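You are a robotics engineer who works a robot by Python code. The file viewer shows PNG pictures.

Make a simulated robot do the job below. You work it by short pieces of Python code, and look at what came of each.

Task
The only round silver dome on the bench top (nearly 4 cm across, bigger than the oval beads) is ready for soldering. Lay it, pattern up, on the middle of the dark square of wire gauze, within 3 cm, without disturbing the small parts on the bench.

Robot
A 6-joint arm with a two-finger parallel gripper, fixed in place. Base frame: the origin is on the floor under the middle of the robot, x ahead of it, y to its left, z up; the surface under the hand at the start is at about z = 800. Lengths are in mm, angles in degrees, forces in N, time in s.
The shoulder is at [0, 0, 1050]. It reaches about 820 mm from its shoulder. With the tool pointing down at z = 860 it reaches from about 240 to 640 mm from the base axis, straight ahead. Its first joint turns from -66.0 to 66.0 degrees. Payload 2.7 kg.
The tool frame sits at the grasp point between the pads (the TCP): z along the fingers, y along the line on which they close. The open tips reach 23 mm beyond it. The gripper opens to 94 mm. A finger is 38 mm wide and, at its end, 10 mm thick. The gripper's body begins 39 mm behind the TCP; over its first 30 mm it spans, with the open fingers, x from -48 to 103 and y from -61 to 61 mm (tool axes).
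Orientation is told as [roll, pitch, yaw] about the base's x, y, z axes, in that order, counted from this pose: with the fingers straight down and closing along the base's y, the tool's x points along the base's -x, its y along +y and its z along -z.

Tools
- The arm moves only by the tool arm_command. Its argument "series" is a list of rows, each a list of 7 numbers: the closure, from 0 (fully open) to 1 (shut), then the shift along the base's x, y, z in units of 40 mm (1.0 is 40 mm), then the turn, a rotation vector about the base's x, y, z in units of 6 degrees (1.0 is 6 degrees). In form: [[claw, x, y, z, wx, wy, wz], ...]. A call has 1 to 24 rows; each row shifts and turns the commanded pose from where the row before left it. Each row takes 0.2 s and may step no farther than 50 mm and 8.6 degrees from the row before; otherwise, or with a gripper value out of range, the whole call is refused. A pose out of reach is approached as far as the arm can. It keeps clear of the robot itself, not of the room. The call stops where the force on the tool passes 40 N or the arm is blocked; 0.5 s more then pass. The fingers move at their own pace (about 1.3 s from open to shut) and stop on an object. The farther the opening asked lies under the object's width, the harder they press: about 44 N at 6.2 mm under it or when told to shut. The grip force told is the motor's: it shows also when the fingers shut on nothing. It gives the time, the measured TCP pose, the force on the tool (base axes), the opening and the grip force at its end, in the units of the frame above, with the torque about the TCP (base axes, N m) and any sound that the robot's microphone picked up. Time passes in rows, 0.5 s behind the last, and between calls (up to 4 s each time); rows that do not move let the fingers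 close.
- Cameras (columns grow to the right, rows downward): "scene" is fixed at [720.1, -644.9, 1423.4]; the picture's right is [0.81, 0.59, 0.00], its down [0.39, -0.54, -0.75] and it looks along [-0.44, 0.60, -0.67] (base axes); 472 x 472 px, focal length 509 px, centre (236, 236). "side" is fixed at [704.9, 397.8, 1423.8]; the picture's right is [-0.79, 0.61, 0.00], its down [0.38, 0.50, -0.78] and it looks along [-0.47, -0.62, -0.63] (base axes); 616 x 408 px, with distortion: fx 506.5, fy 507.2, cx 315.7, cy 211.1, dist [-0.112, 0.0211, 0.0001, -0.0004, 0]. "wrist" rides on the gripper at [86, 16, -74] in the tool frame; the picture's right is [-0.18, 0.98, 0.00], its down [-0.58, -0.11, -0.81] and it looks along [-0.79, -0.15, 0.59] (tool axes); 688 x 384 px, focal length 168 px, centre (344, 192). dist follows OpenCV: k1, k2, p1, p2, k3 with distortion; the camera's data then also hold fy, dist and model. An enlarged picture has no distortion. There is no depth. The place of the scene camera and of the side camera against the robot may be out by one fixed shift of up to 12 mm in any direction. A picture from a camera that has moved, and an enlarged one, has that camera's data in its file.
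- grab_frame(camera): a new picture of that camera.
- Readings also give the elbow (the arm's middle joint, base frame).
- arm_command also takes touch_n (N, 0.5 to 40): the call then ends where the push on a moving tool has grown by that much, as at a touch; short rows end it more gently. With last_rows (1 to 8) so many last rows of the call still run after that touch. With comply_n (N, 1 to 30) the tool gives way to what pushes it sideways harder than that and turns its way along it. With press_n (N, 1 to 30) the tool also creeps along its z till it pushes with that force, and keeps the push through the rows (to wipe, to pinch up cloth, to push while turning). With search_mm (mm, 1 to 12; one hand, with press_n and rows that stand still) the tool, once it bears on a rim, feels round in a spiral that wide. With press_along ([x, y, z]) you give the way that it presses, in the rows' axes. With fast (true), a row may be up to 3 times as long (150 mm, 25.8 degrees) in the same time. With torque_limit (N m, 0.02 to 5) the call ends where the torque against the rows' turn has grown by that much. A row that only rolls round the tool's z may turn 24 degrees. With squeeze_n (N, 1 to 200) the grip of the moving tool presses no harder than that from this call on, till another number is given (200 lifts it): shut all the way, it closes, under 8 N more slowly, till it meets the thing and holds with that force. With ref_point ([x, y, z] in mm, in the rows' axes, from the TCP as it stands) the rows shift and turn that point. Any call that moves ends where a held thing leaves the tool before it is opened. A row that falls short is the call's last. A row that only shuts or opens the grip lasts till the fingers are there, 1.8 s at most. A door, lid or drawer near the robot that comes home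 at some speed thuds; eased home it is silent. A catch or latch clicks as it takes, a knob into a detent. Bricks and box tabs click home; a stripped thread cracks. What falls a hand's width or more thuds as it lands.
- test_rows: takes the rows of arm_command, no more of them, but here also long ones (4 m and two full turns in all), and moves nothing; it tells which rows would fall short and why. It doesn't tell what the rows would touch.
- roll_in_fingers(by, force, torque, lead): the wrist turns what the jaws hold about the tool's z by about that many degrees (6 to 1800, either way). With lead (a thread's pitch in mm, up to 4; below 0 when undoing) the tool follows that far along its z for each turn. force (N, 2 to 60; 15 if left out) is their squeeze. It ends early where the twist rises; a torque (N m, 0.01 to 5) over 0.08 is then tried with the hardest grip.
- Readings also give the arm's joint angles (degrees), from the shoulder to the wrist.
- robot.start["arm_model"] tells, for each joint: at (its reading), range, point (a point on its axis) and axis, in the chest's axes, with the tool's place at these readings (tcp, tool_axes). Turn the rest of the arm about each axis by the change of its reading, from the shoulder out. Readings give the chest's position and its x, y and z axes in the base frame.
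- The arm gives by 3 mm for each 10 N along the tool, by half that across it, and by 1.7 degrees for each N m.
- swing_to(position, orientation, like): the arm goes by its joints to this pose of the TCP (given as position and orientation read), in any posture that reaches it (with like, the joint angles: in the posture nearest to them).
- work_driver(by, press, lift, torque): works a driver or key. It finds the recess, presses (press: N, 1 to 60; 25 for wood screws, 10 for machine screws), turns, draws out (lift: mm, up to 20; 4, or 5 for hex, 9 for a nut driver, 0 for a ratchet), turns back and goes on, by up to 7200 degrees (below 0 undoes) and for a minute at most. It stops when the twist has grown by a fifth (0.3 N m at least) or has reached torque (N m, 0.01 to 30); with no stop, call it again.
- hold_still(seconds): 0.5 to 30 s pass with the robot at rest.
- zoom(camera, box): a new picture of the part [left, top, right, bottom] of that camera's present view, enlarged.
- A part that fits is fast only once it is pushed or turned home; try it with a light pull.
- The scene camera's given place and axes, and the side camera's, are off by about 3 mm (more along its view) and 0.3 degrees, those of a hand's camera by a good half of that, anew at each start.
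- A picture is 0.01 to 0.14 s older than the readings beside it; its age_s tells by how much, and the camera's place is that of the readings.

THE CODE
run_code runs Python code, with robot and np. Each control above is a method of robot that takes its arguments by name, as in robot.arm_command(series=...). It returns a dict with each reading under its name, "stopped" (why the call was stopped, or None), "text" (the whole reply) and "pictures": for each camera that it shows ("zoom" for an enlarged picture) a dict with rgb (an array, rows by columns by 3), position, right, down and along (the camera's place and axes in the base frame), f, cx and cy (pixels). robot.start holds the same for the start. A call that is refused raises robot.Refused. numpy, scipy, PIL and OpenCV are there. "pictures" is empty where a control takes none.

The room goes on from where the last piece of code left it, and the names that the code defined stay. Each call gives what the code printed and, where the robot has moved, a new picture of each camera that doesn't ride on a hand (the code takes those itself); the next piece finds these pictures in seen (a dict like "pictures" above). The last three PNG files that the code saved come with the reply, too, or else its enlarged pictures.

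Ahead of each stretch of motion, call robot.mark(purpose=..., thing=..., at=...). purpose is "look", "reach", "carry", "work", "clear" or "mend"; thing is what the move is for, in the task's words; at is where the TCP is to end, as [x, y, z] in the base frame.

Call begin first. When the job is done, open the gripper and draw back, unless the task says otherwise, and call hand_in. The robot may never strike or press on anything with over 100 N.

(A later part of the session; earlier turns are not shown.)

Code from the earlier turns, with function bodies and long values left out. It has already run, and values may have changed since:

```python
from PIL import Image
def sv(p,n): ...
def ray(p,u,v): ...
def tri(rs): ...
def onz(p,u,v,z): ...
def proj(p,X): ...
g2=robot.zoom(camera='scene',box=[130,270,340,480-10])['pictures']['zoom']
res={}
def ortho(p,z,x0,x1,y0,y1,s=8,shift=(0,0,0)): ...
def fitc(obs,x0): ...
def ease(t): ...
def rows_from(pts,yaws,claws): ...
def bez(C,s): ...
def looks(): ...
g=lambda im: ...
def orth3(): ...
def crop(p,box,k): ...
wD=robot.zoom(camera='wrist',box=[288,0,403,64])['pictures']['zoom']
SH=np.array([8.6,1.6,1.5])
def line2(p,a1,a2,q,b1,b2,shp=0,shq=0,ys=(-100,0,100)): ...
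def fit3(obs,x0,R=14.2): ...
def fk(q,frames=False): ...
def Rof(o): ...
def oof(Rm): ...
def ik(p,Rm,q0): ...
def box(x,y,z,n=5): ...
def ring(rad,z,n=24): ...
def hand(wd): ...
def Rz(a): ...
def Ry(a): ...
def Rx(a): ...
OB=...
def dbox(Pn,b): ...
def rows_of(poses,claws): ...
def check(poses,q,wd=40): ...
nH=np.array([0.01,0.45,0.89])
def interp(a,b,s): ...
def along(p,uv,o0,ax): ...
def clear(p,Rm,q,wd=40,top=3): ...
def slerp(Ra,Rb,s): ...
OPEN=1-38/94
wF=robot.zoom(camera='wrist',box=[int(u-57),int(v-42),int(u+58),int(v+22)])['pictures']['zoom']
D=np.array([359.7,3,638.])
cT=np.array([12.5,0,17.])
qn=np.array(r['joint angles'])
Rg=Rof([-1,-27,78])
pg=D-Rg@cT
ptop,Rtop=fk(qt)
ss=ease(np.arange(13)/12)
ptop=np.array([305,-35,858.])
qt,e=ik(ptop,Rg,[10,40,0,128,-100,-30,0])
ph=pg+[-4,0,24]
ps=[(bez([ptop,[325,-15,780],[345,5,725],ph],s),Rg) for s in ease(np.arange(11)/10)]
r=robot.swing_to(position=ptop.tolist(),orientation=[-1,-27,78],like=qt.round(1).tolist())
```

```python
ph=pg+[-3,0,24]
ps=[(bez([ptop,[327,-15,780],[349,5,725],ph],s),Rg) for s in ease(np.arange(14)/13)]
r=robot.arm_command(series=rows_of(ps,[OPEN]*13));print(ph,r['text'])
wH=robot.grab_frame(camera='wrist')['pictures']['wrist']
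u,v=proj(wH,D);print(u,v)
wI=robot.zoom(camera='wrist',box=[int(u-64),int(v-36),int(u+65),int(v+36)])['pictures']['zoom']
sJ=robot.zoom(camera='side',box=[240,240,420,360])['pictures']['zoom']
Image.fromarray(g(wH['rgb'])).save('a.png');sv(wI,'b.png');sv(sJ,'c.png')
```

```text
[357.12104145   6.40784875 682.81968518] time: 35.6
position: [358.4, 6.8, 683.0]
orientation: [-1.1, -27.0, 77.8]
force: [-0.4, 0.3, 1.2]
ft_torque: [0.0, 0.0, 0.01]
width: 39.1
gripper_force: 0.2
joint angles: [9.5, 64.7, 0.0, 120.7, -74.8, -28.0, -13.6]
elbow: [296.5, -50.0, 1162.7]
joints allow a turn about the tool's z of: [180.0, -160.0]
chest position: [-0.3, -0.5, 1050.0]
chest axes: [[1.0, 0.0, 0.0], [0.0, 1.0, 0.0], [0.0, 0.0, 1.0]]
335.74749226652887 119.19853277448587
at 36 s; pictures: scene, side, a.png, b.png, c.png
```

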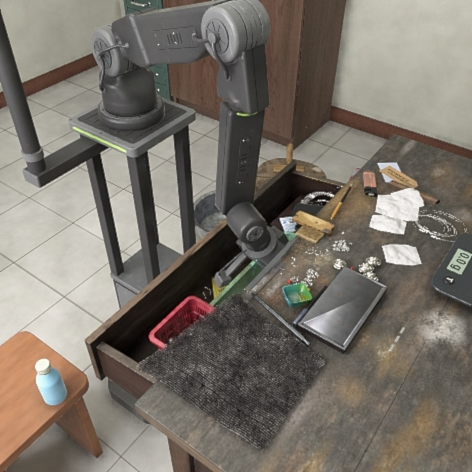

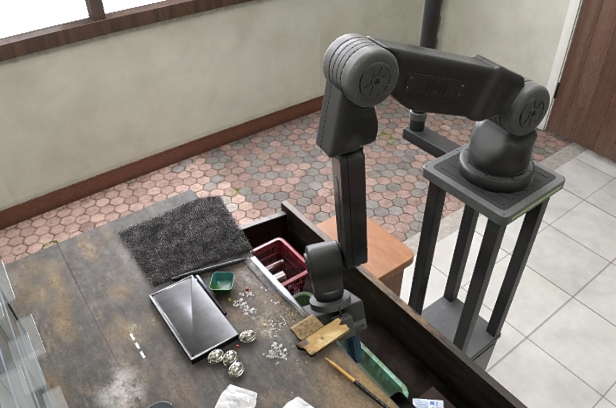

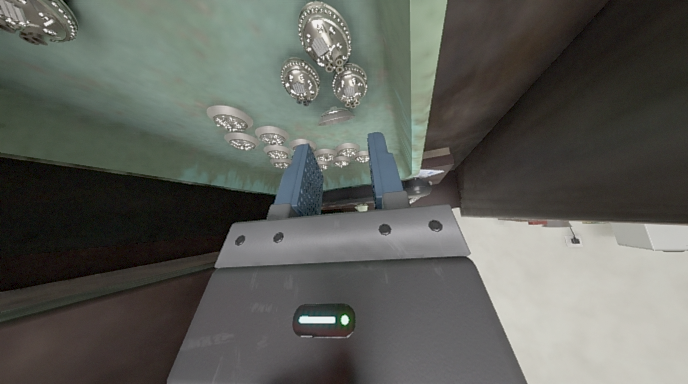

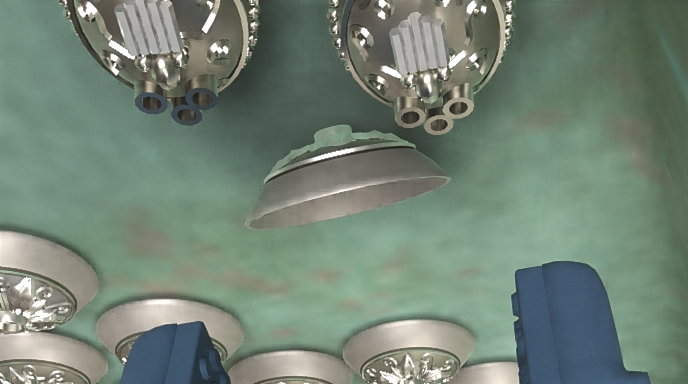

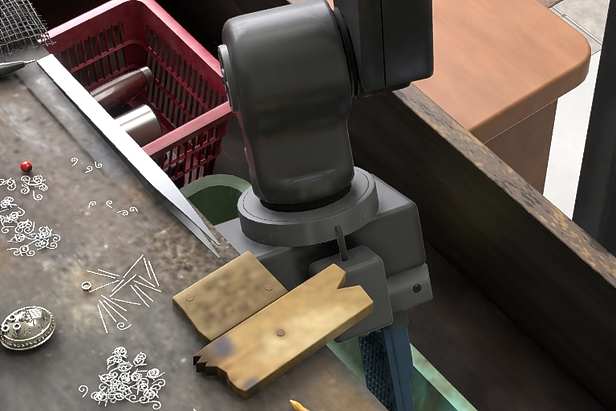

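```python
e1=ray(wI,245,226);e2=ray(wI,451,179)
dc=(e1[1]+e2[1]);dc/=np.linalg.norm(dc);dist=14.2/np.sin(np.arccos(e1[1]@e2[1])/2)
print('by size',(e1[0]+dc*dist).round(1))
print(tri([(e1[0],dc),ray(wD,325.5,149.5)]),tri([(e1[0],dc),ray(wD,325.5,149.5),ray(wF,349.5,252.7)]))
print('bead2 ring',tri([ray(wD,371,12),ray(wF,388,210),ray(wI,439,125)]),'bead1 ring',tri([ray(wD,207,14),ray(wF,296,195),ray(wI,187,115)]))
Rn=Rof(r['orientation']);pn=np.array(r['position'])
for uv,yy in (((516,269),20.3),((202,322),-20.3)):
    o,d=ray(wI,*uv);o=Rn.T@(o-pn);d=Rn.T@d;print('finger corner in tool',(o+d*(22-o[2])/d[2]).round(1))
```

```text
by size [360.1   4.6 638.4]
(array([359.5,   1.9, 640.1]), [0.5, 0.5]) (array([358.9,   1.8, 640.1]), [0.1, 1.1, 1.1])
bead2 ring (array([342.8,  -8.6, 641.1]), [1.1, 1.1, 0.2]) bead1 ring (array([366.9, -23.5, 641.7]), [1.3, 1.1, 0.2])
finger corner in tool [19.3 19.7 22. ]
finger corner in tool [ 18.9 -21.   22. ]
at 36 s; pictures: none, as the robot has not moved
```

```python
dz=[2.5,4.5,5,4.5,2.5,1.3]+[0.6]*10
rows=[[OPEN,(0.4/40 if i<3 else 0),(-0.2/40 if i<3 else 0),-d/40,0,0,0] for i,d in enumerate(dz)]
r=robot.arm_command(series=rows,touch_n=2);print(r['text'])
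def wlook(n='a'):
    p=robot.zoom(camera='wrist',box=[270,112,410,190])['pictures']['zoom'];Image.fromarray(g(p['rgb'])).save(n+'.png');return p
wJ=wlook();sv(robot.grab_frame(camera='wrist')['pictures']['wrist'],'b.png')
```

```text
time: 39.1
position: [359.6, 5.2, 658.8]
orientation: [-1.0, -27.0, 78.0]
force: [0.1, 0.3, -0.3]
ft_torque: [0.02, 0.02, -0.02]
width: 39.1
gripper_force: 0.0
joint angles: [9.3, 69.0, 0.0, 117.5, -72.6, -28.3, -15.8]
elbow: [304.7, -47.5, 1139.1]
joints allow a turn about the tool's z of: [180.0, -150.0]
chest position: [-0.3, -0.5, 1050.0]
chest axes: [[1.0, 0.0, 0.0], [0.0, 1.0, 0.0], [0.0, 0.0, 1.0]]
stopped in row 15: the force on the tool changed by as much as was asked; the commanded pose now lies on the row's line, as far along as the tool got
at 39 s; pictures: scene, side, a.png, b.png
```

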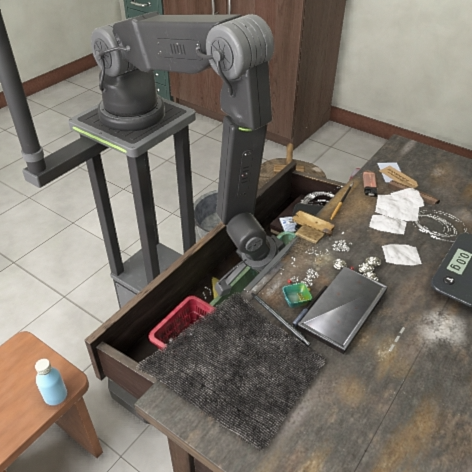

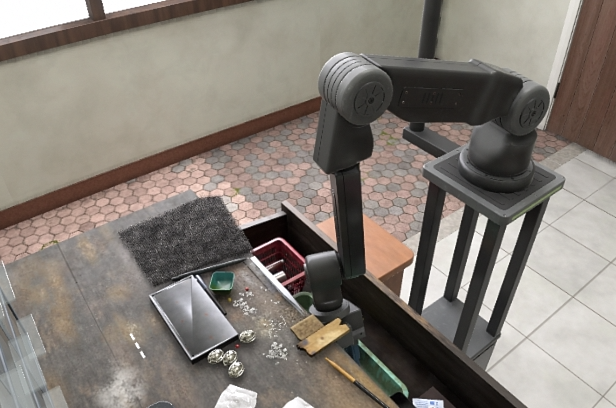

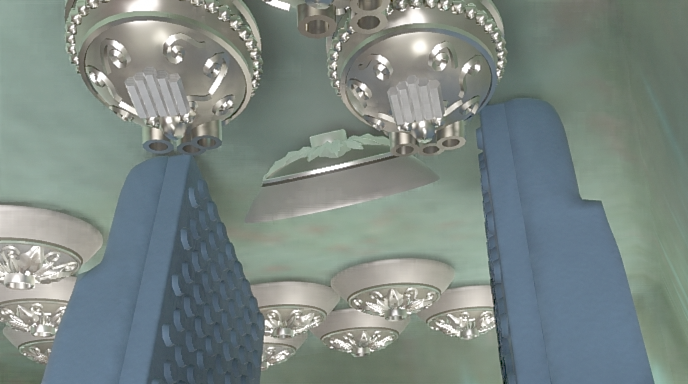

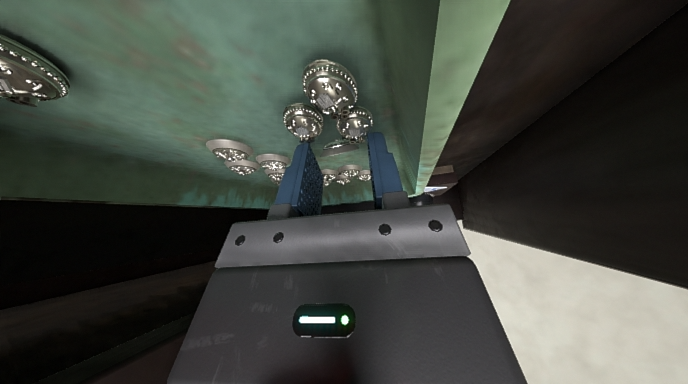

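```python
def intool(p,a,b,r):
    Rn=Rof(r['orientation']);pn=np.array(r['position'])
    e1=ray(p,*a);e2=ray(p,*b);dc=e1[1]+e2[1];dc/=np.linalg.norm(dc);dist=14.2/np.sin(np.arccos(e1[1]@e2[1])/2)
    return (Rn.T@(e1[0]+dc*dist-pn)).round(1),(e1[0]+dc*dist).round(1)
ct,cw=intool(wJ,(247,221),(439,179),r);print(ct,cw)
if ct[0]<15 and ct[2]<19:
    robot.mark(purpose='mend',thing='round silver dome',at=r['position'])
    r=robot.arm_command(series=[[1,0,0,0,0,0,0]]*3,squeeze_n=5);print(r['text'])
    wK=wlook()
```

```text
[ 8.7 -1.5 19.9] [361.7   6.  637.1]
at 39 s; pictures: none, as the robot has not moved
```

```python
robot.mark(purpose='mend',thing='round silver dome',at=[360.3,7.4,658.8])
r=robot.arm_command(series=[[OPEN,0.4/40,1.3/40,0,0,0,0],[1,0.3/40,0.9/40,0,0,0,0]]+[[1,0,0,0,0,0,0]]*4,squeeze_n=5);print(r['text'])
wK=wlook()
```

```text
time: 41.4
position: [360.2, 8.8, 657.8]
orientation: [-1.0, -27.0, 78.0]
force: [-0.3, 0.6, 0.5]
mean force: [-0.1, -0.06, -0.2]
ft_torque: [0.01, -0.01, 0.03]
width: 26.7
gripper_force: 5.6
joint angles: [8.9, 69.0, 0.0, 117.4, -72.5, -28.3, -15.6]
elbow: [306.2, -48.6, 1137.5]
joints allow a turn about the tool's z of: [180.0, -150.0]
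chest position: [-0.3, -0.5, 1050.0]
chest axes: [[1.0, 0.0, 0.0], [0.0, 1.0, 0.0], [0.0, 0.0, 1.0]]
at 41 s; pictures: scene, side, a.png
```

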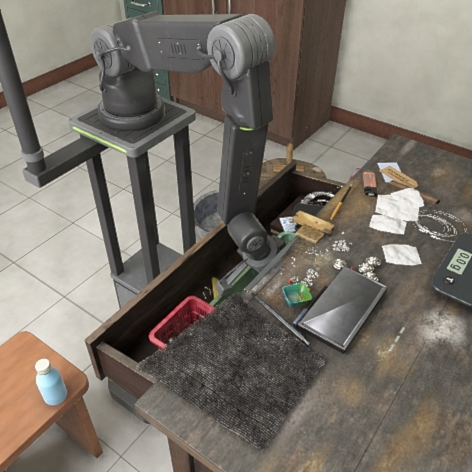

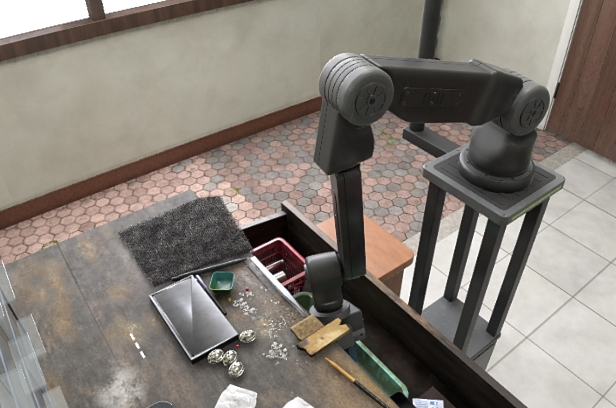

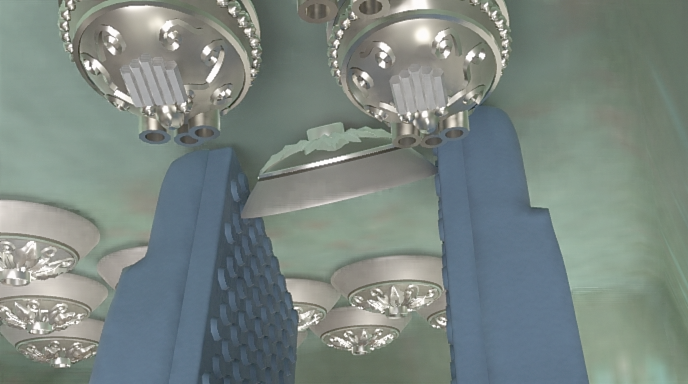

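```python
robot.mark(purpose='carry',thing='round silver dome',at=[483,-294,845])
rows=[[1,-0.1*d/40,0,d/40,0,0,0] for d in (1.5,3.5,5.5,6,5,2.5)]
r=robot.arm_command(series=rows);print(r['text'])
wL=wlook()
```

```text
time: 42.9
position: [356.6, 7.8, 683.4]
orientation: [-1.0, -27.0, 78.0]
force: [-0.1, -0.3, -0.7]
ft_torque: [-0.01, -0.03, 0.0]
width: 26.7
gripper_force: 5.2
joint angles: [9.2, 64.5, 0.0, 121.1, -74.2, -28.0, -14.0]
elbow: [298.4, -46.5, 1160.6]
joints allow a turn about the tool's z of: [180.0, -160.0]
chest position: [-0.3, -0.5, 1050.0]
chest axes: [[1.0, 0.0, 0.0], [0.0, 1.0, 0.0], [0.0, 0.0, 1.0]]
at 43 s; pictures: scene, side, a.png
```

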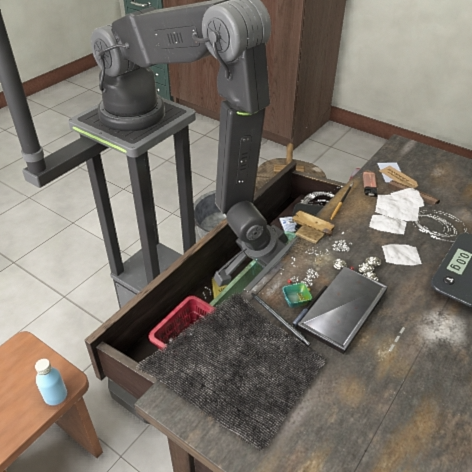

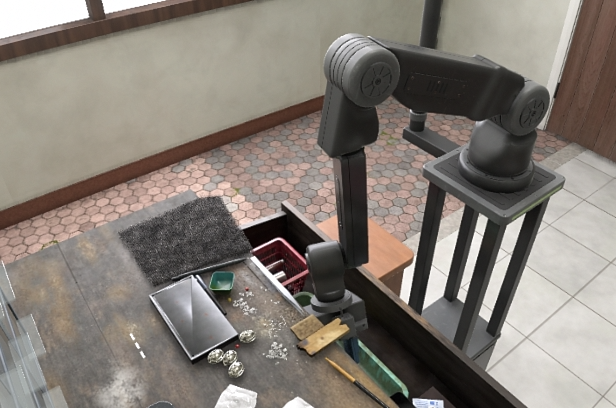

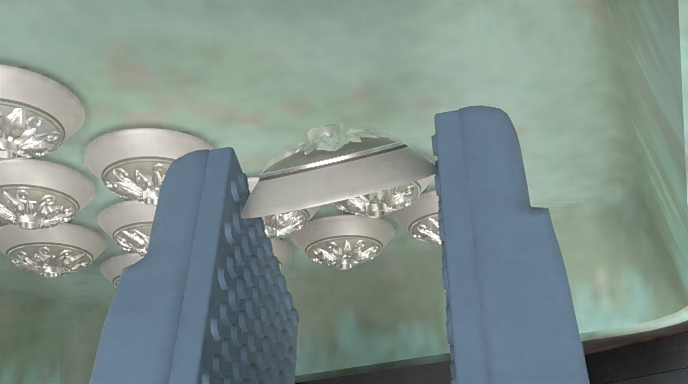

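```python
pn=np.array(r['position']);qn=np.array(r['joint angles'])
ptop=np.array([325,-35,905.])
psUp=[(bez([pn,[347,5,730],[310,-15,790],ptop],s),Rg) for s in ease(np.arange(13)/12)]
qt=check(psUp,qn,27)
cT=np.array([13,0,16.5]);Rp=Rof([0,73,92]);pp=np.array([481,-303,853.])-Rp@cT
print('pattern normal',Rp@Rg.T@(-nH),pp,(hand(27)['box']@Rp.T+pp)[:,2].min())
qp,e=ik(pp,Rp,[14,64,0,94,-95,66,-24]);print(qp.round(),clear(pp,Rp,qp,27,8))
php=pp+[-5,0,50];qh,e=ik(php,Rp,qp);print(qh.round(1))
for s in np.linspace(0,1,11):
    q=qt+(qh-qt)*s;p,Rm=fk(q);print(p.round(),oof(Rm).round(),clear(p,Rm,q,27,2))
```

```text
[357.   8. 683.] [ -1. -27.  78.] [  9.  64. 121. -74. -28. -14.] 0.0 [(12.6, 'body', 'bench'), (16.6, 'f+', 'bead2')]
[356.   8. 686.] [ -1. -27.  78.] [  9.  64. 122. -74. -28. -14.] 0.0 [(12.6, 'body', 'bench'), (17.5, 'f+', 'trayrim')]
[354.   7. 693.] [ -1. -27.  78.] [  9.  63. 123. -75. -28. -13.] 0.0 [(13.6, 'body', 'bench'), (16.6, 'f+', 'trayrim')]
[351.   6. 705.] [ -1. -27.  78.] [ 10.  60. 125. -76. -28. -13.] 0.0 [(15.5, 'body', 'bench'), (16.1, 'box', 'peg')]
[346.   3. 722.] [ -1. -27.  78.] [ 11.  57. 127. -78. -28. -12.] 0.0 [(16.6, 'box', 'peg'), (17.6, 'body', 'plate')]
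[339.  -2. 743.] [ -1. -27.  78.] [ 12.  53. 131. -81. -27. -10.] 0.0 [(20.2, 'box', 'peg'), (20.5, 'body', 'plate')]
[332.  -7. 769.] [ -1. -27.  78.] [ 14.  48. 134. -87. -27.  -6.] 0.0 [(28.4, 'body', 'plate'), (29.6, 'body', 'tweez')]
[326. -14. 798.] [ -1. -27.  78.] [ 17.  42. 137. -95. -27.   1.] 0.0 [(29.9, 'f-', 'peg'), (44.8, 'body', 'tweez')]
[322. -20. 828.] [ -1. -27.  78.] [  20.   36.  138. -107.  -28.   10.] 0.0 [(34.8, 'f-', 'peg'), (55.0, 'f-', 'plate')]
[322. -26. 858.] [ -1. -27.  78.] [  23.   31.  138. -118.  -31.   20.] 0.0 [(54.5, 'f-', 'peg'), (66.2, 'f-', 'tweez')]
[323. -31. 883.] [ -1. -27.  78.] [  24.   26.  138. -126.  -34.   28.] 0.0 [(75.6, 'f-', 'peg'), (75.9, 'f-', 'tweez')]
[324. -34. 899.] [ -1. -27.  78.] [  25.   24.  137. -131.  -36.   32.] 0.0 [(85.0, 'f-', 'tweez'), (90.6, 'f-', 'peg')]
[325. -35. 905.] [ -1. -27.  78.] [  26.   23.  136. -132.  -37.   34.] 0.0 [(88.6, 'f-', 'tweez'), (95.9, 'f-', 'peg')]
pattern normal [ 0.10133997 -0.79794514  0.58967259] [ 480.31667272 -283.43206689  845.3921713 ] 810.8920394983668
[ 15.  64.   0.  94. -99.  68. -22.] [(0.5, 'box', 'tin'), (4.9, 'box', 'gauze2'), (6.8, 'box', 'pen'), (9.9, 'box', 'bench'), (14.5, 'f+', 'gauze'), (14.5, 'f-', 'gauze'), (16.6, 'f-', 'gauze2'), (16.9, 'f+', 'gauze2')]
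[ 15.   56.2   0.   99.2 -98.2  67.5 -25.6]
[325. -35. 905.] [ -1. -27.  78.] [(88.6, 'f-', 'tweez'), (95.9, 'f-', 'peg')]
[360. -66. 890.] [ -9. -19.  82.] [(58.6, 'f-', 'tweez'), (69.9, 'f-', 'bench')]
[392. -98. 879.] [-15.  -9.  84.] [(45.3, 'f-', 'tweez'), (45.6, 'f+', 'tweez')]
[ 419. -130.  871.] [-20.   1.  84.] [(28.9, 'f-', 'cup'), (29.4, 'f+', 'tweez')]
[ 442. -162.  867.] [-22.  11.  84.] [(18.2, 'f+', 'cup'), (19.8, 'f-', 'cup')]
[ 459. -192.  867.] [-24.  22.  83.] [(20.2, 'f+', 'cup'), (22.1, 'f+', 'pen')]
[ 472. -219.  869.] [-24.  33.  82.] [(23.9, 'f+', 'pen'), (25.3, 'f+', 'tin')]
[ 479. -243.  873.] [-23.  44.  81.] [(32.0, 'f+', 'gauze2'), (37.0, 'f+', 'bench')]
[ 482. -262.  879.] [-20.  54.  81.] [(40.6, 'f+', 'gauze2'), (44.2, 'f+', 'gauze')]
[ 480. -276.  887.] [-14.  64.  83.] [(44.2, 'box', 'tin'), (50.2, 'box', 'pen')]
[ 475. -283.  895.] [ 0. 73. 92.] [(47.4, 'box', 'tin'), (54.5, 'box', 'pen')]
at 43 s; pictures: none, as the robot has not moved
```

```python
ptop=np.array([312,-45,922.])
psUp=[(bez([pn,[347,5,730],[315,-15,790],ptop],s),Rg) for s in ease(np.arange(14)/13)]
q=qn;m=[]
for p,Rm in psUp: q,e=ik(p,Rm,q);m.append(clear(p,Rm,q,27,1)[0][0])
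qt=q;php=pp+[-5,0,58];qh,e=ik(php,Rp,qp)
m2=[clear(*fk(qt+(qh-qt)*s),qt+(qh-qt)*s,27,1)[0][0] for s in np.linspace(0,1,15)]
print(qt.round(),min(m),min(m2))
assert min(m)>10 and min(m2)>25 and qt[3]<145
robot.mark(purpose='carry',thing='round silver dome',at=pp.round(1).tolist())
r=robot.arm_command(series=rows_of(psUp,[1]*13));print(r['text'])
if not r['stopped'] and r['width']>25:
    r=robot.swing_to(position=php.tolist(),orientation=[0,73,92],like=qh.round(1).tolist());print(r['text'])
wM=wlook()
sK=robot.zoom(camera='side',box=[100,150,310,290])['pictures']['zoom'];sv(sK,'b.png')
cK=robot.zoom(camera='scene',box=[130,230,360,460])['pictures']['zoom'];sv(cK,'c.png')
```

```text
[  29.   19.    0.  138. -136.  -40.   36.] 12.6 28.2
time: 45.9
position: [312.6, -44.4, 919.9]
orientation: [-1.0, -27.0, 77.8]
force: [0.2, -0.3, 0.4]
ft_torque: [0.0, 0.03, 0.01]
width: 26.7
gripper_force: 5.1
joint angles: [28.7, 18.9, 0.0, 137.9, -135.9, -39.2, 35.1]
elbow: [115.8, -60.7, 1343.5]
joints allow a turn about the tool's z of: [130.0, -200.0]
chest position: [-0.3, -0.5, 1050.0]
chest axes: [[1.0, 0.0, 0.0], [0.0, 1.0, 0.0], [0.0, 0.0, 1.0]]
Traceback (most recent call last):
  File "code47", line 12, in <module>
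    r=robot.swing_to(position=php.tolist(),orientation=[0,73,92],like=qh.round(1).tolist());print(r['text'])
Refused: it found no way there; nothing moved
at 46 s; pictures: scene, side
```

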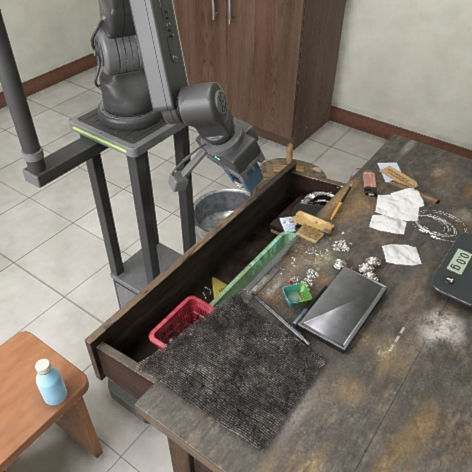

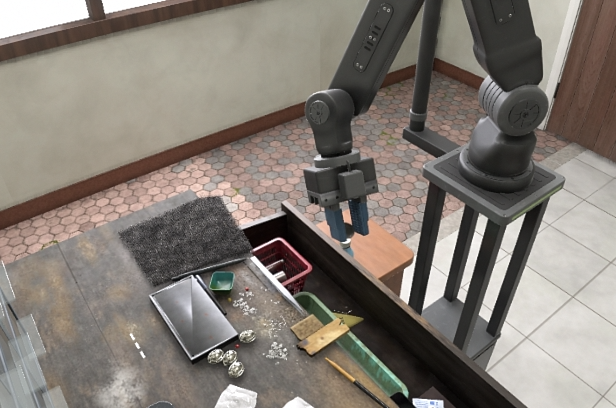

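```python
qn=np.array(r['joint angles']);qt,_=ik(ptop,Rg,qn)
def trap(n,a=3):
    v=np.array([min(1,(i+0.5)/a,(n-i-0.5)/a) for i in range(n)]);return np.r_[0,np.cumsum(v)/v.sum()]
ss=trap(20)
ps=[fk(qt+(qh-qt)*s) for s in ss];print([round((qt+(qh-qt)*s)[5],1) for s in ss])
rows=rows_of(ps,[1]*20);print(max(np.linalg.norm(k[4:])*6 for k in rows),max(np.linalg.norm(k[1:4])*40 for k in rows))
t=robot.test_rows(series=rows);print(t['text'],{k:v for k,v in t.items() if k not in('text','pictures')})
wM=wlook()
```

```text
[np.float64(-39.5), np.float64(-38.5), np.float64(-35.4), np.float64(-30.1), np.float64(-23.8), np.float64(-17.5), np.float64(-11.2), np.float64(-4.9), np.float64(1.4), np.float64(7.7), np.float64(14.0), np.float64(20.2), np.float64(26.5), np.float64(32.8), np.float64(39.1), np.float64(45.4), np.float64(51.7), np.float64(58.0), np.float64(63.3), np.float64(66.4), np.float64(67.4)]
6.646583663879452 28.781710043797112
every row is in reach {'stopped': None, 'every row is in reach': ''}
at 46 s; pictures: scene, side, a.png
```

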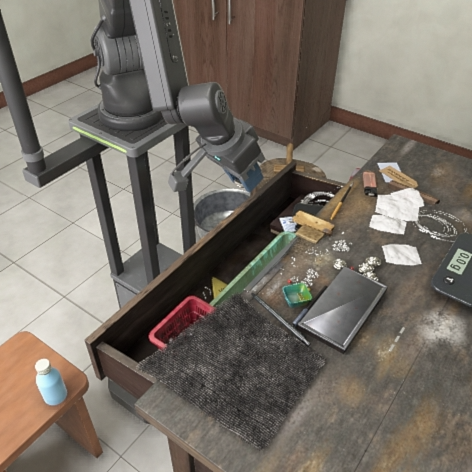

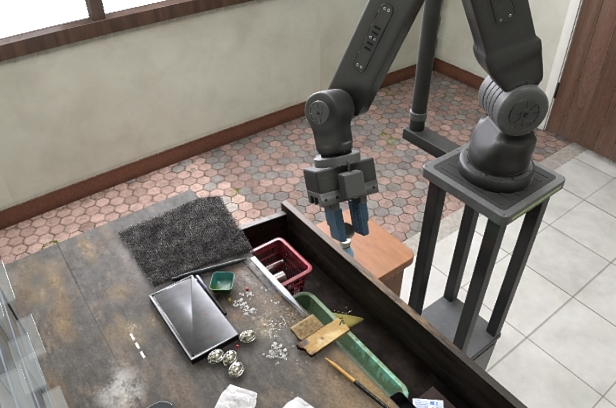

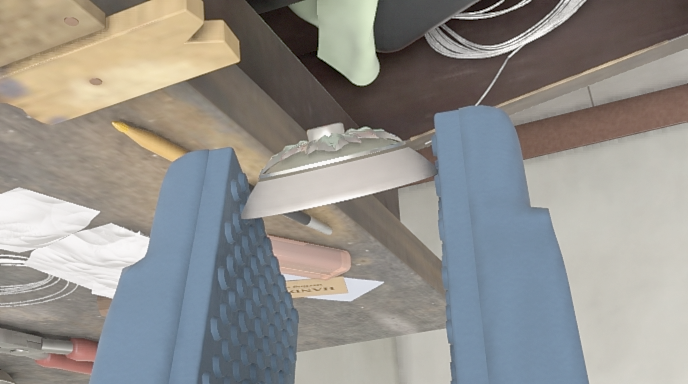

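```python
robot.mark(purpose='carry',thing='round silver dome',at=pp.round(1).tolist())
r=robot.arm_command(series=rows);print(php,r['text'])
wM=wlook()
sK=robot.zoom(camera='side',box=[100,150,310,290])['pictures']['zoom'];sv(sK,'b.png')
cK=robot.zoom(camera='scene',box=[130,230,360,460])['pictures']['zoom'];sv(cK,'c.png')
```

```text
[ 475.31667272 -283.43206689  903.3921713 ] time: 50.2
position: [474.1, -281.7, 901.8]
orientation: [0.1, 73.0, 91.9]
force: [-0.3, -0.3, -0.4]
ft_torque: [0.01, 0.0, -0.02]
width: 26.7
gripper_force: 5.2
joint angles: [14.8, 55.3, 0.0, 99.4, -97.7, 67.6, -26.3]
elbow: [269.3, -69.0, 1209.7]
joints allow a turn about the tool's z of: [190.0, -140.0]
chest position: [-0.3, -0.5, 1050.0]
chest axes: [[1.0, 0.0, 0.0], [0.0, 1.0, 0.0], [0.0, 0.0, 1.0]]
at 50 s; pictures: scene, side, a.png, b.png, c.png
```

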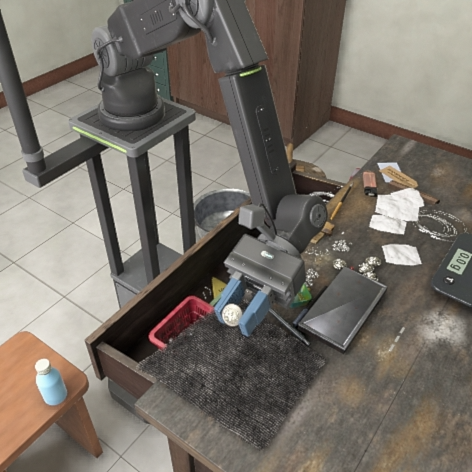

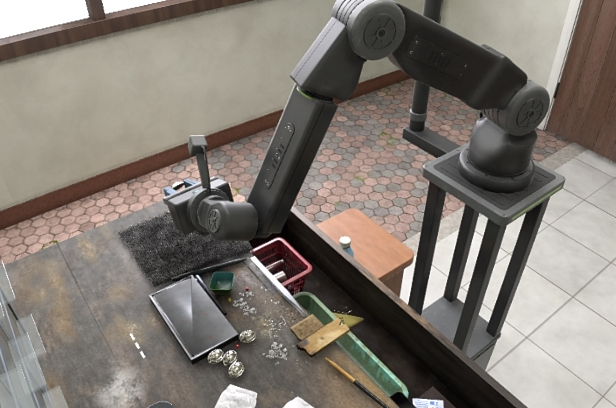

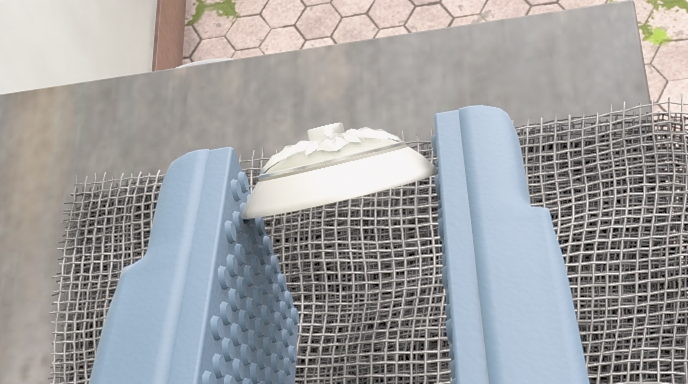

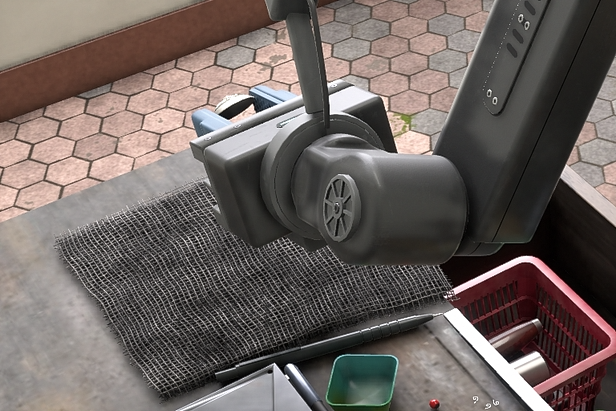

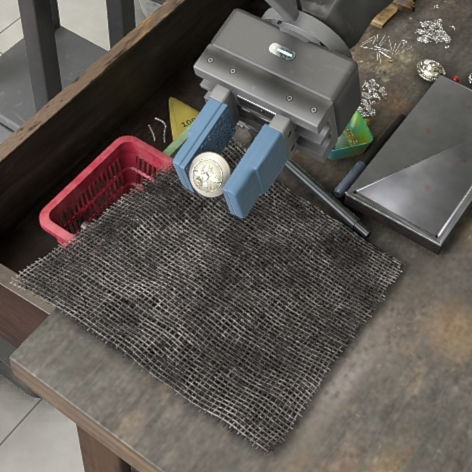

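```python
dz=np.array([2.5,4.5]+[4.9]*8+[4,2.8,1.7,1,0.7,0.6]);print(dz.sum())
rows=[[1,6*d/dz.sum()/40,-1.5*d/dz.sum()/40,-d/40,0,0,0] for d in dz]
r=robot.arm_command(series=np.array(rows).tolist(),touch_n=2);print(r['text'])
wM=wlook()
sK=robot.zoom(camera='side',box=[130,185,290,292])['pictures']['zoom'];sv(sK,'b.png')
cK=robot.zoom(camera='scene',box=[195,265,325,395])['pictures']['zoom'];sv(cK,'c.png')
```

```text
57.00000000000001
time: 53.7
position: [480.8, -283.6, 844.5]
orientation: [0.1, 73.0, 91.9]
force: [-0.4, 0.7, -0.3]
ft_torque: [0.02, -0.04, 0.0]
width: 26.7
gripper_force: 5.3
joint angles: [15.1, 64.3, 0.0, 93.9, -99.3, 67.9, -22.6]
elbow: [293.2, -80.3, 1161.9]
joints allow a turn about the tool's z of: [190.0, -150.0]
chest position: [-0.3, -0.5, 1050.0]
chest axes: [[1.0, 0.0, 0.0], [0.0, 1.0, 0.0], [0.0, 0.0, 1.0]]
at 54 s; pictures: scene, side, a.png, b.png, c.png
```

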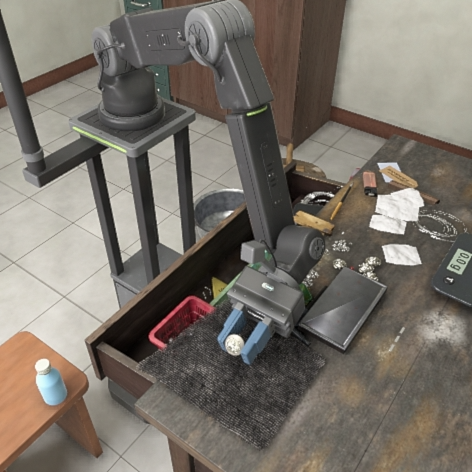

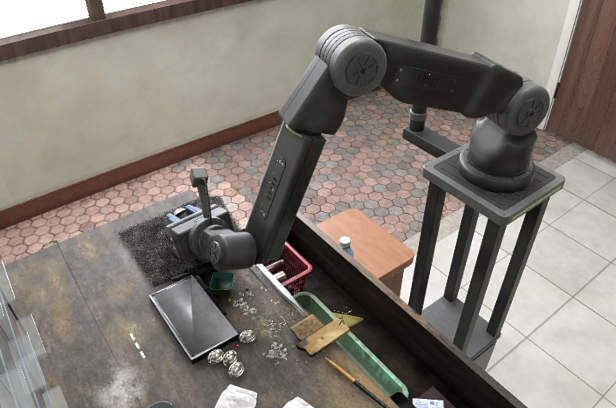

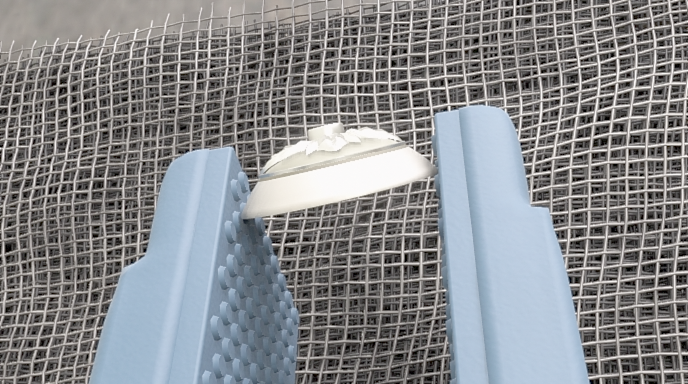

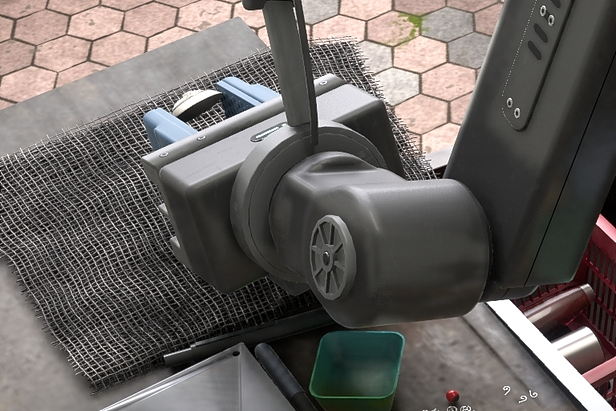

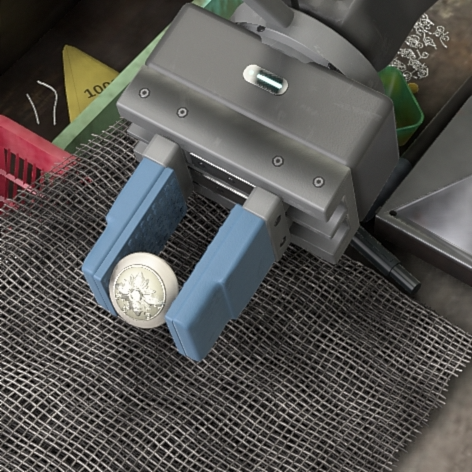

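```python
robot.mark(purpose='clear',thing='round silver dome',at=[470,-255,925])
r=robot.arm_command(series=[[0.52,0,0,0,0,0,0]]*2);print(r['text'])
wN=robot.grab_frame(camera='wrist')['pictures']['wrist'];sv(wN,'b.png')
wM=wlook()
cK=robot.zoom(camera='scene',box=[185,300,315,430])['pictures']['zoom'];sv(cK,'c.png')
```

```text
time: 54.7
position: [480.9, -283.6, 844.5]
orientation: [0.0, 73.0, 91.9]
force: [0.0, -0.2, 0.4]
mean force: [-0.2, 0.12, 0.08]
ft_torque: [0.0, 0.0, 0.03]
width: 45.1
gripper_force: 0.2
joint angles: [15.1, 64.3, 0.0, 93.9, -99.3, 68.0, -22.6]
elbow: [293.2, -80.3, 1161.9]
joints allow a turn about the tool's z of: [190.0, -150.0]
chest position: [-0.3, -0.5, 1050.0]
chest axes: [[1.0, 0.0, 0.0], [0.0, 1.0, 0.0], [0.0, 0.0, 1.0]]
at 55 s; pictures: scene, side, b.png, a.png, c.png
```

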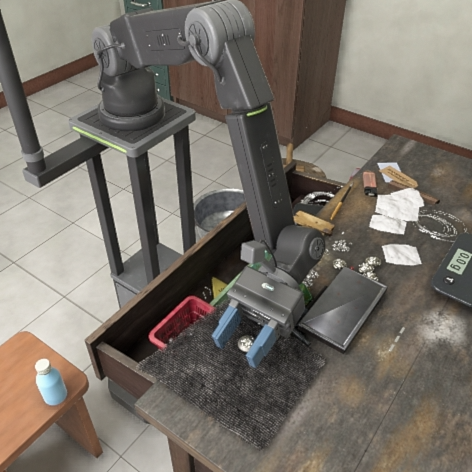

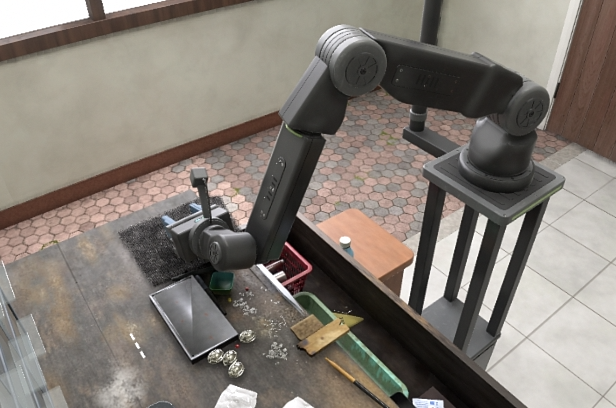

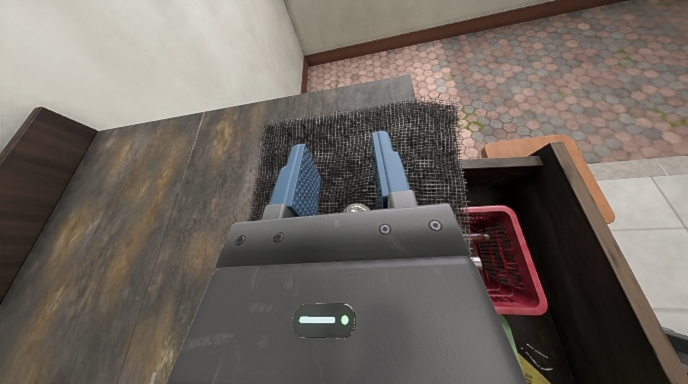

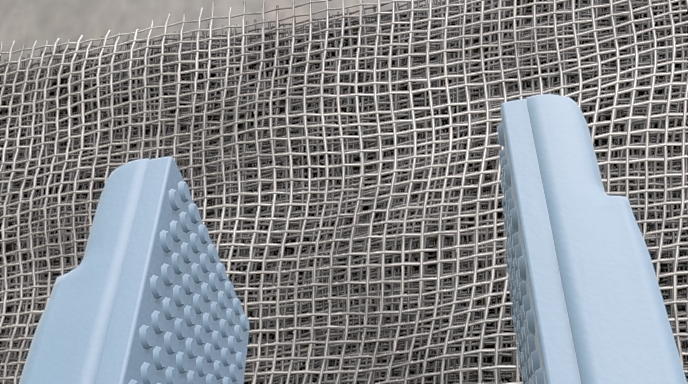

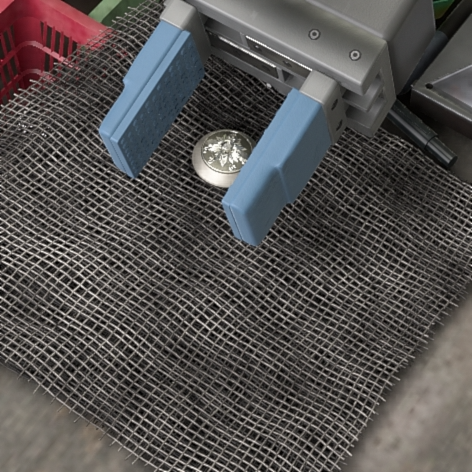

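```python
cL=robot.zoom(camera='scene',box=[226,323,266,363])['pictures']['zoom'];sv(cL,'a.png')
wO=robot.zoom(camera='wrist',box=[300,175,415,239])['pictures']['zoom'];sv(wO,'b.png')
for z in (802,805,808): print(z,(onz(cK,224,158,z-SH[2])+SH).round(1))
C4=np.array([res[k][0] for k in ('c1','c2','c3','c4')])+SH
x,y=C4[:,0],C4[:,1];cr=x*np.roll(y,-1)-np.roll(x,-1)*y
print('corner mean',C4.mean(0),'centroid',((x+np.roll(x,-1))@cr)/(3*cr.sum()),((y+np.roll(y,-1))@cr)/(3*cr.sum()),'bbox',(C4.max(0)+C4.min(0))/2)
Image.fromarray(g(ortho(g2,803,340,610,-420,-160,s=3,shift=SH))).save('c.png')
```

```text
802 [ 473.7 -263.8  802. ]
805 [ 474.9 -265.7  805. ]
808 [ 476.2 -267.5  808. ]
corner mean [ 482.675 -293.925  799.1  ] centroid 479.5444362146481 -296.5824596758751 bbox [ 472.3  -287.05  798.85]
at 55 s; pictures: a.png, b.png, c.png
```

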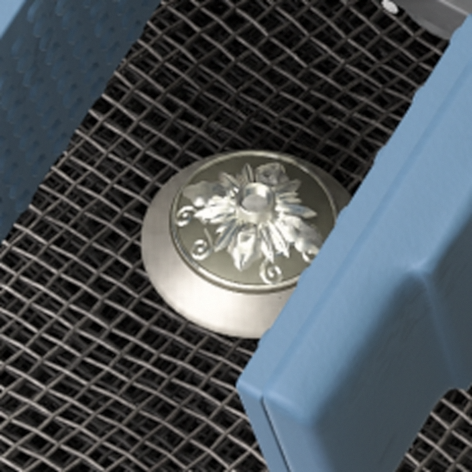

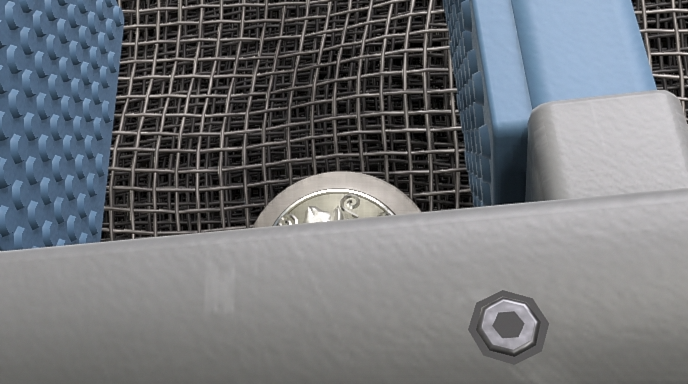

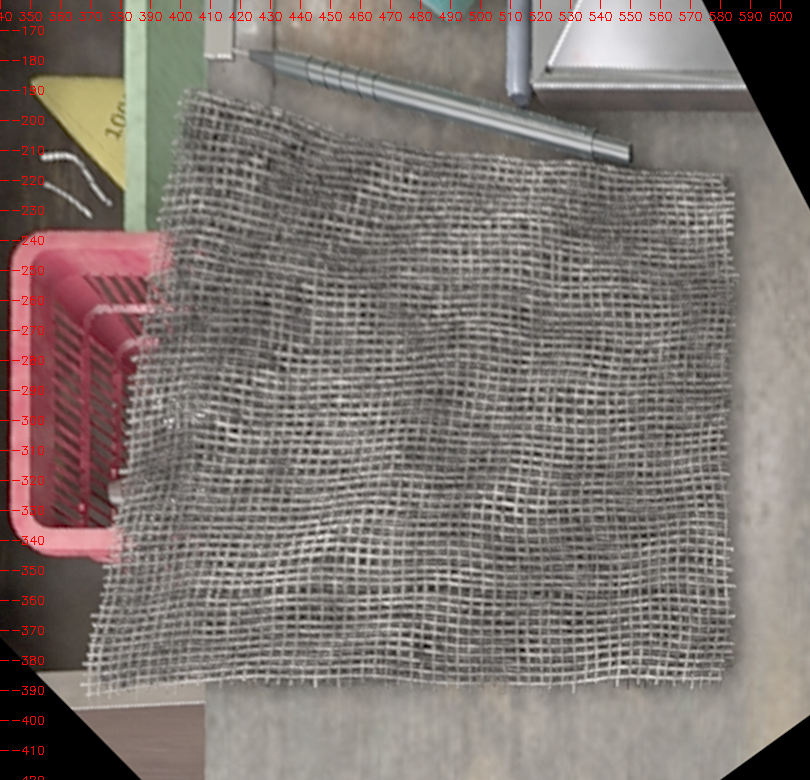

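```python
cLs=dict(cL);cLs['position']=cL['position']+SH
rimC=[(140,240),(145,275),(165,306),(200,330),(240,339),(262,338),(146,205)]
rimW=[(257,225),(275,196),(300,179),(335,171),(370,175),(400,190),(418,208)]
print(fit3([(cLs,rimC),(wO,rimW)],[475,-266,805,0,0]), fitc([(cLs,rimC),(wO,rimW)],[475,-266,805,14]))
pn=np.array(r['position']);Rn=Rof(r['orientation']);qn=np.array(r['joint angles'])
OB['tin']=((508,600),(-197,-30),(800,815));OB['cup']=((460,505),(-156,-105),(800,822))
KC=np.array([-19,0,23.]);k0=pn+Rn@KC;print(k0)
Rk=Rof([0,48,98]);V=np.array([np.sin(np.radians(8)),-np.cos(np.radians(8)),0])
Dg=np.array([475,-266,805.]);k1=Dg-22*V;k1[2]=812
ss=ease(np.arange(9)/8);ps=[]
for s in ss:
    Rm=slerp(Rn,Rk,min(1,s*1.25));ps.append((bez([k0,k0+[-2,12,14],k1+[0,6,22],k1],s)-Rm@KC,Rm))
for p,Rm in ps: print((p+Rm@KC).round(1))
check(ps,qn,18);print(clear(*ps[-1],ik(*ps[-1],qn)[0],18,10))
```

```text
(array([ 475.2, -264.5,  806. ]), array([-0.13, -0.31,  0.94]), np.float64(0.89)) (array([ 475.78, -262.86,  802.67,   15.1 ]), np.float64(0.98))
[ 481.44506938 -300.03090858  819.60566043]
[ 481.4 -300.   819.6]
[ 481.2 -298.5  821.1]
[ 480.3 -292.6  824.9]
[ 478.4 -280.9  828.4]
[ 475.9 -265.4  829.3]
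[ 473.7 -251.9  826.2]
[ 472.4 -244.9  820.3]
[ 472.  -243.8  814.4]
[ 471.9 -244.2  812. ]
[ 481. -284.  844.] [-0. 73. 92.] [ 15.  64.  94. -99.  68. -23.] 0.0 [(4.0, 'box', 'gauze2'), (5.9, 'box', 'pen')]
[ 481. -283.  846.] [ 0. 72. 92.] [ 15.  63.  95. -99.  67. -23.] 0.0 [(6.9, 'box', 'gauze2'), (8.7, 'box', 'pen')]
[ 480. -278.  851.] [ 1. 68. 94.] [ 15.  61.  97. -98.  63. -24.] 0.0 [(14.1, 'box', 'pen'), (14.6, 'box', 'gauze2')]
[ 478. -269.  856.] [ 1. 63. 95.] [ 14.  58.  99. -96.  58. -26.] 0.0 [(21.2, 'box', 'pen'), (22.3, 'f-', 'gauze2')]
[ 475. -256.  858.] [ 1. 57. 96.] [ 14.  54. 102. -93.  53. -29.] 0.0 [(23.2, 'f-', 'gauze2'), (23.4, 'f+', 'gauze2')]
[ 473. -246.  855.] [ 0. 51. 97.] [ 14.  52. 104. -90.  47. -32.] 0.0 [(20.2, 'f-', 'gauze2'), (20.3, 'f+', 'gauze2')]
[ 472. -241.  850.] [ 0. 48. 98.] [ 14.  52. 104. -89.  44. -33.] 0.0 [(14.3, 'f+', 'gauze2'), (14.3, 'f-', 'gauze2')]
[ 471. -239.  844.] [ 0. 48. 98.] [ 14.  52. 104. -89.  44. -32.] 0.0 [(8.4, 'f+', 'gauze2'), (8.4, 'f-', 'gauze2')]
[ 471. -240.  842.] [ 0. 48. 98.] [ 14.  53. 104. -89.  44. -32.] 0.0 [(6.0, 'f+', 'gauze2'), (6.0, 'f-', 'gauze2')]
[(6.0, 'f+', 'gauze2'), (6.0, 'f-', 'gauze2'), (11.0, 'f+', 'bench'), (11.0, 'f-', 'bench'), (20.1, 'f-', 'pen'), (21.7, 'box', 'cup'), (22.9, 'box', 'pen'), (22.9, 'f+', 'pen'), (26.2, 'box', 'gauze2'), (27.0, 'box', 'tweez')]
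at 55 s; pictures: none, as the robot has not moved
```

```python
Dg=np.array([475.3,-264.5,805.]);k1=Dg-23*V;k1[2]=811
ss=np.r_[ease(np.arange(8)/8.4),1];ps=[]
for s in ss:
    Rm=slerp(Rn,Rk,min(1,s*1.25));ps.append((bez([k0,k0+[-2,12,10],k1+[0,4,20],k1],s)-Rm@KC,Rm))
FORK=1-15/94
rows=rows_of(ps,[0.52,0.6,0.7]+[FORK]*5)+[[FORK,0,0,-d/40,0,0,0] for d in [1.2]+[0.75]*14]
robot.mark(purpose='mend',thing='round silver dome',at=(ps[-1][0]-[0,0,6]).round(1).tolist())
r=robot.arm_command(series=rows,touch_n=2);print(r['text']);print(np.array(r['position'])+Rof(r['orientation'])@KC)
wO=robot.zoom(camera='wrist',box=[275,135,415,213])['pictures']['zoom'];sv(wO,'a.png')
cK=robot.zoom(camera='scene',box=[205,290,305,390])['pictures']['zoom'];sv(cK,'b.png')
```

```text
time: 59.5
position: [472.5, -237.5, 836.0]
orientation: [0.0, 47.8, 98.0]
force: [0.2, -0.5, 1.9]
ft_torque: [0.05, 0.03, 0.04]
width: 15.5
gripper_force: 0.0
joint angles: [13.6, 53.6, 0.0, 103.8, -89.4, 43.6, -31.3]
elbow: [267.7, -63.7, 1214.7]
joints allow a turn about the tool's z of: [200.0, -140.0]
chest position: [-0.3, -0.5, 1050.0]
chest axes: [[1.0, 0.0, 0.0], [0.0, 1.0, 0.0], [0.0, 0.0, 1.0]]
stopped in row 17: the force on the tool changed by as much as was asked; the commanded pose now lies on the row's line, as far along as the tool got
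[ 473.09507837 -241.73420258  806.47513912]
at 59 s; pictures: scene, side, a.png, b.png
```

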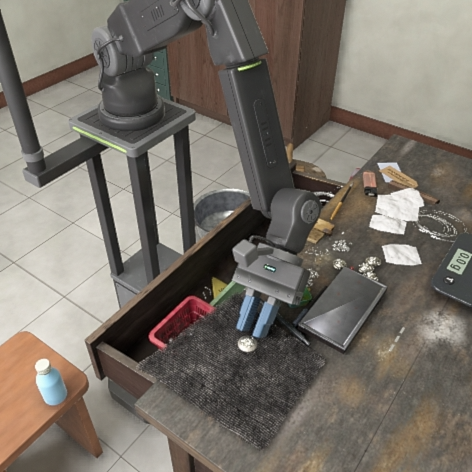

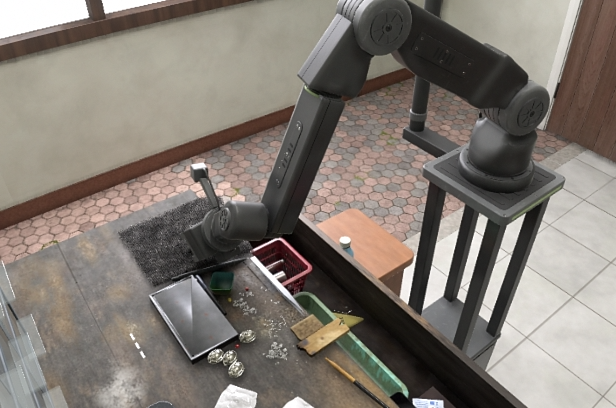

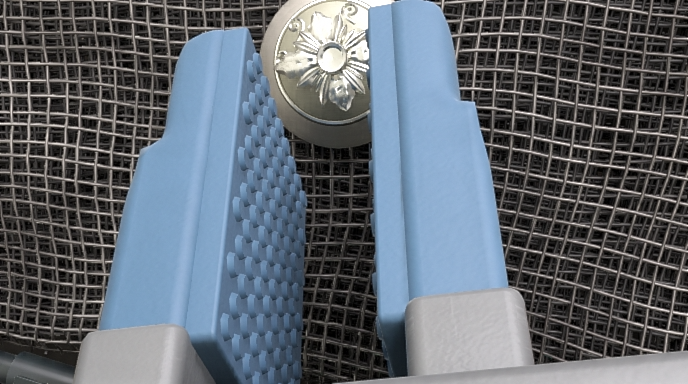

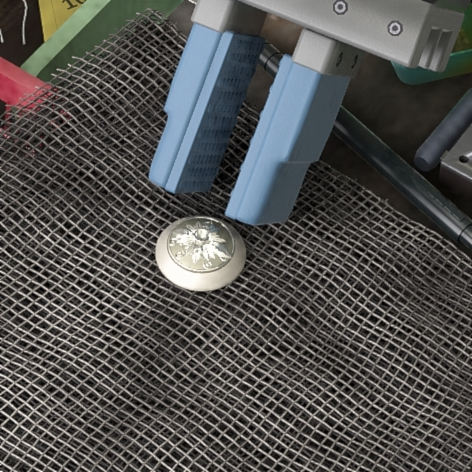

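```python
steps=[0.3,2,3.7]+[4]*7+[3.5,2.6,1.6,0.6];dz=[1.6,0.4]+[0]*12
end=np.array(r['position'])+V*sum(steps)+[0,0,2]
robot.mark(purpose='mend',thing='round silver dome',at=end.round(1).tolist())
r=robot.arm_command(series=[[FORK,V[0]*s_/40,V[1]*s_/40,d/40,0,0,0] for s_,d in zip(steps,dz)],touch_n=3);print(sum(steps),r['text']);print(np.array(r['position'])+Rof(r['orientation'])@KC)
wO=robot.zoom(camera='wrist',box=[275,135,415,213])['pictures']['zoom'];sv(wO,'a.png')
cK=robot.zoom(camera='scene',box=[190,300,290,400])['pictures']['zoom'];sv(cK,'b.png')
cM=robot.zoom(camera='scene',box=[130,270,340,470])['pictures']['zoom']
Image.fromarray(g(ortho(cM,806,340,610,-420,-160,s=3,shift=SH))).save('c.png')
```

```text
42.3 time: 62.6
position: [477.9, -281.2, 837.9]
orientation: [0.0, 47.8, 97.9]
force: [1.1, 0.8, 1.4]
ft_torque: [0.02, 0.0, -0.01]
width: 15.5
gripper_force: 0.0
joint angles: [18.6, 55.1, 0.0, 99.4, -90.9, 41.6, -35.5]
elbow: [264.4, -87.3, 1209.2]
joints allow a turn about the tool's z of: [200.0, -130.0]
chest position: [-0.3, -0.5, 1050.0]
chest axes: [[1.0, 0.0, 0.0], [0.0, 1.0, 0.0], [0.0, 0.0, 1.0]]
[ 478.48768739 -285.43523474  808.37513912]
at 63 s; pictures: scene, side, a.png, b.png, c.png
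```

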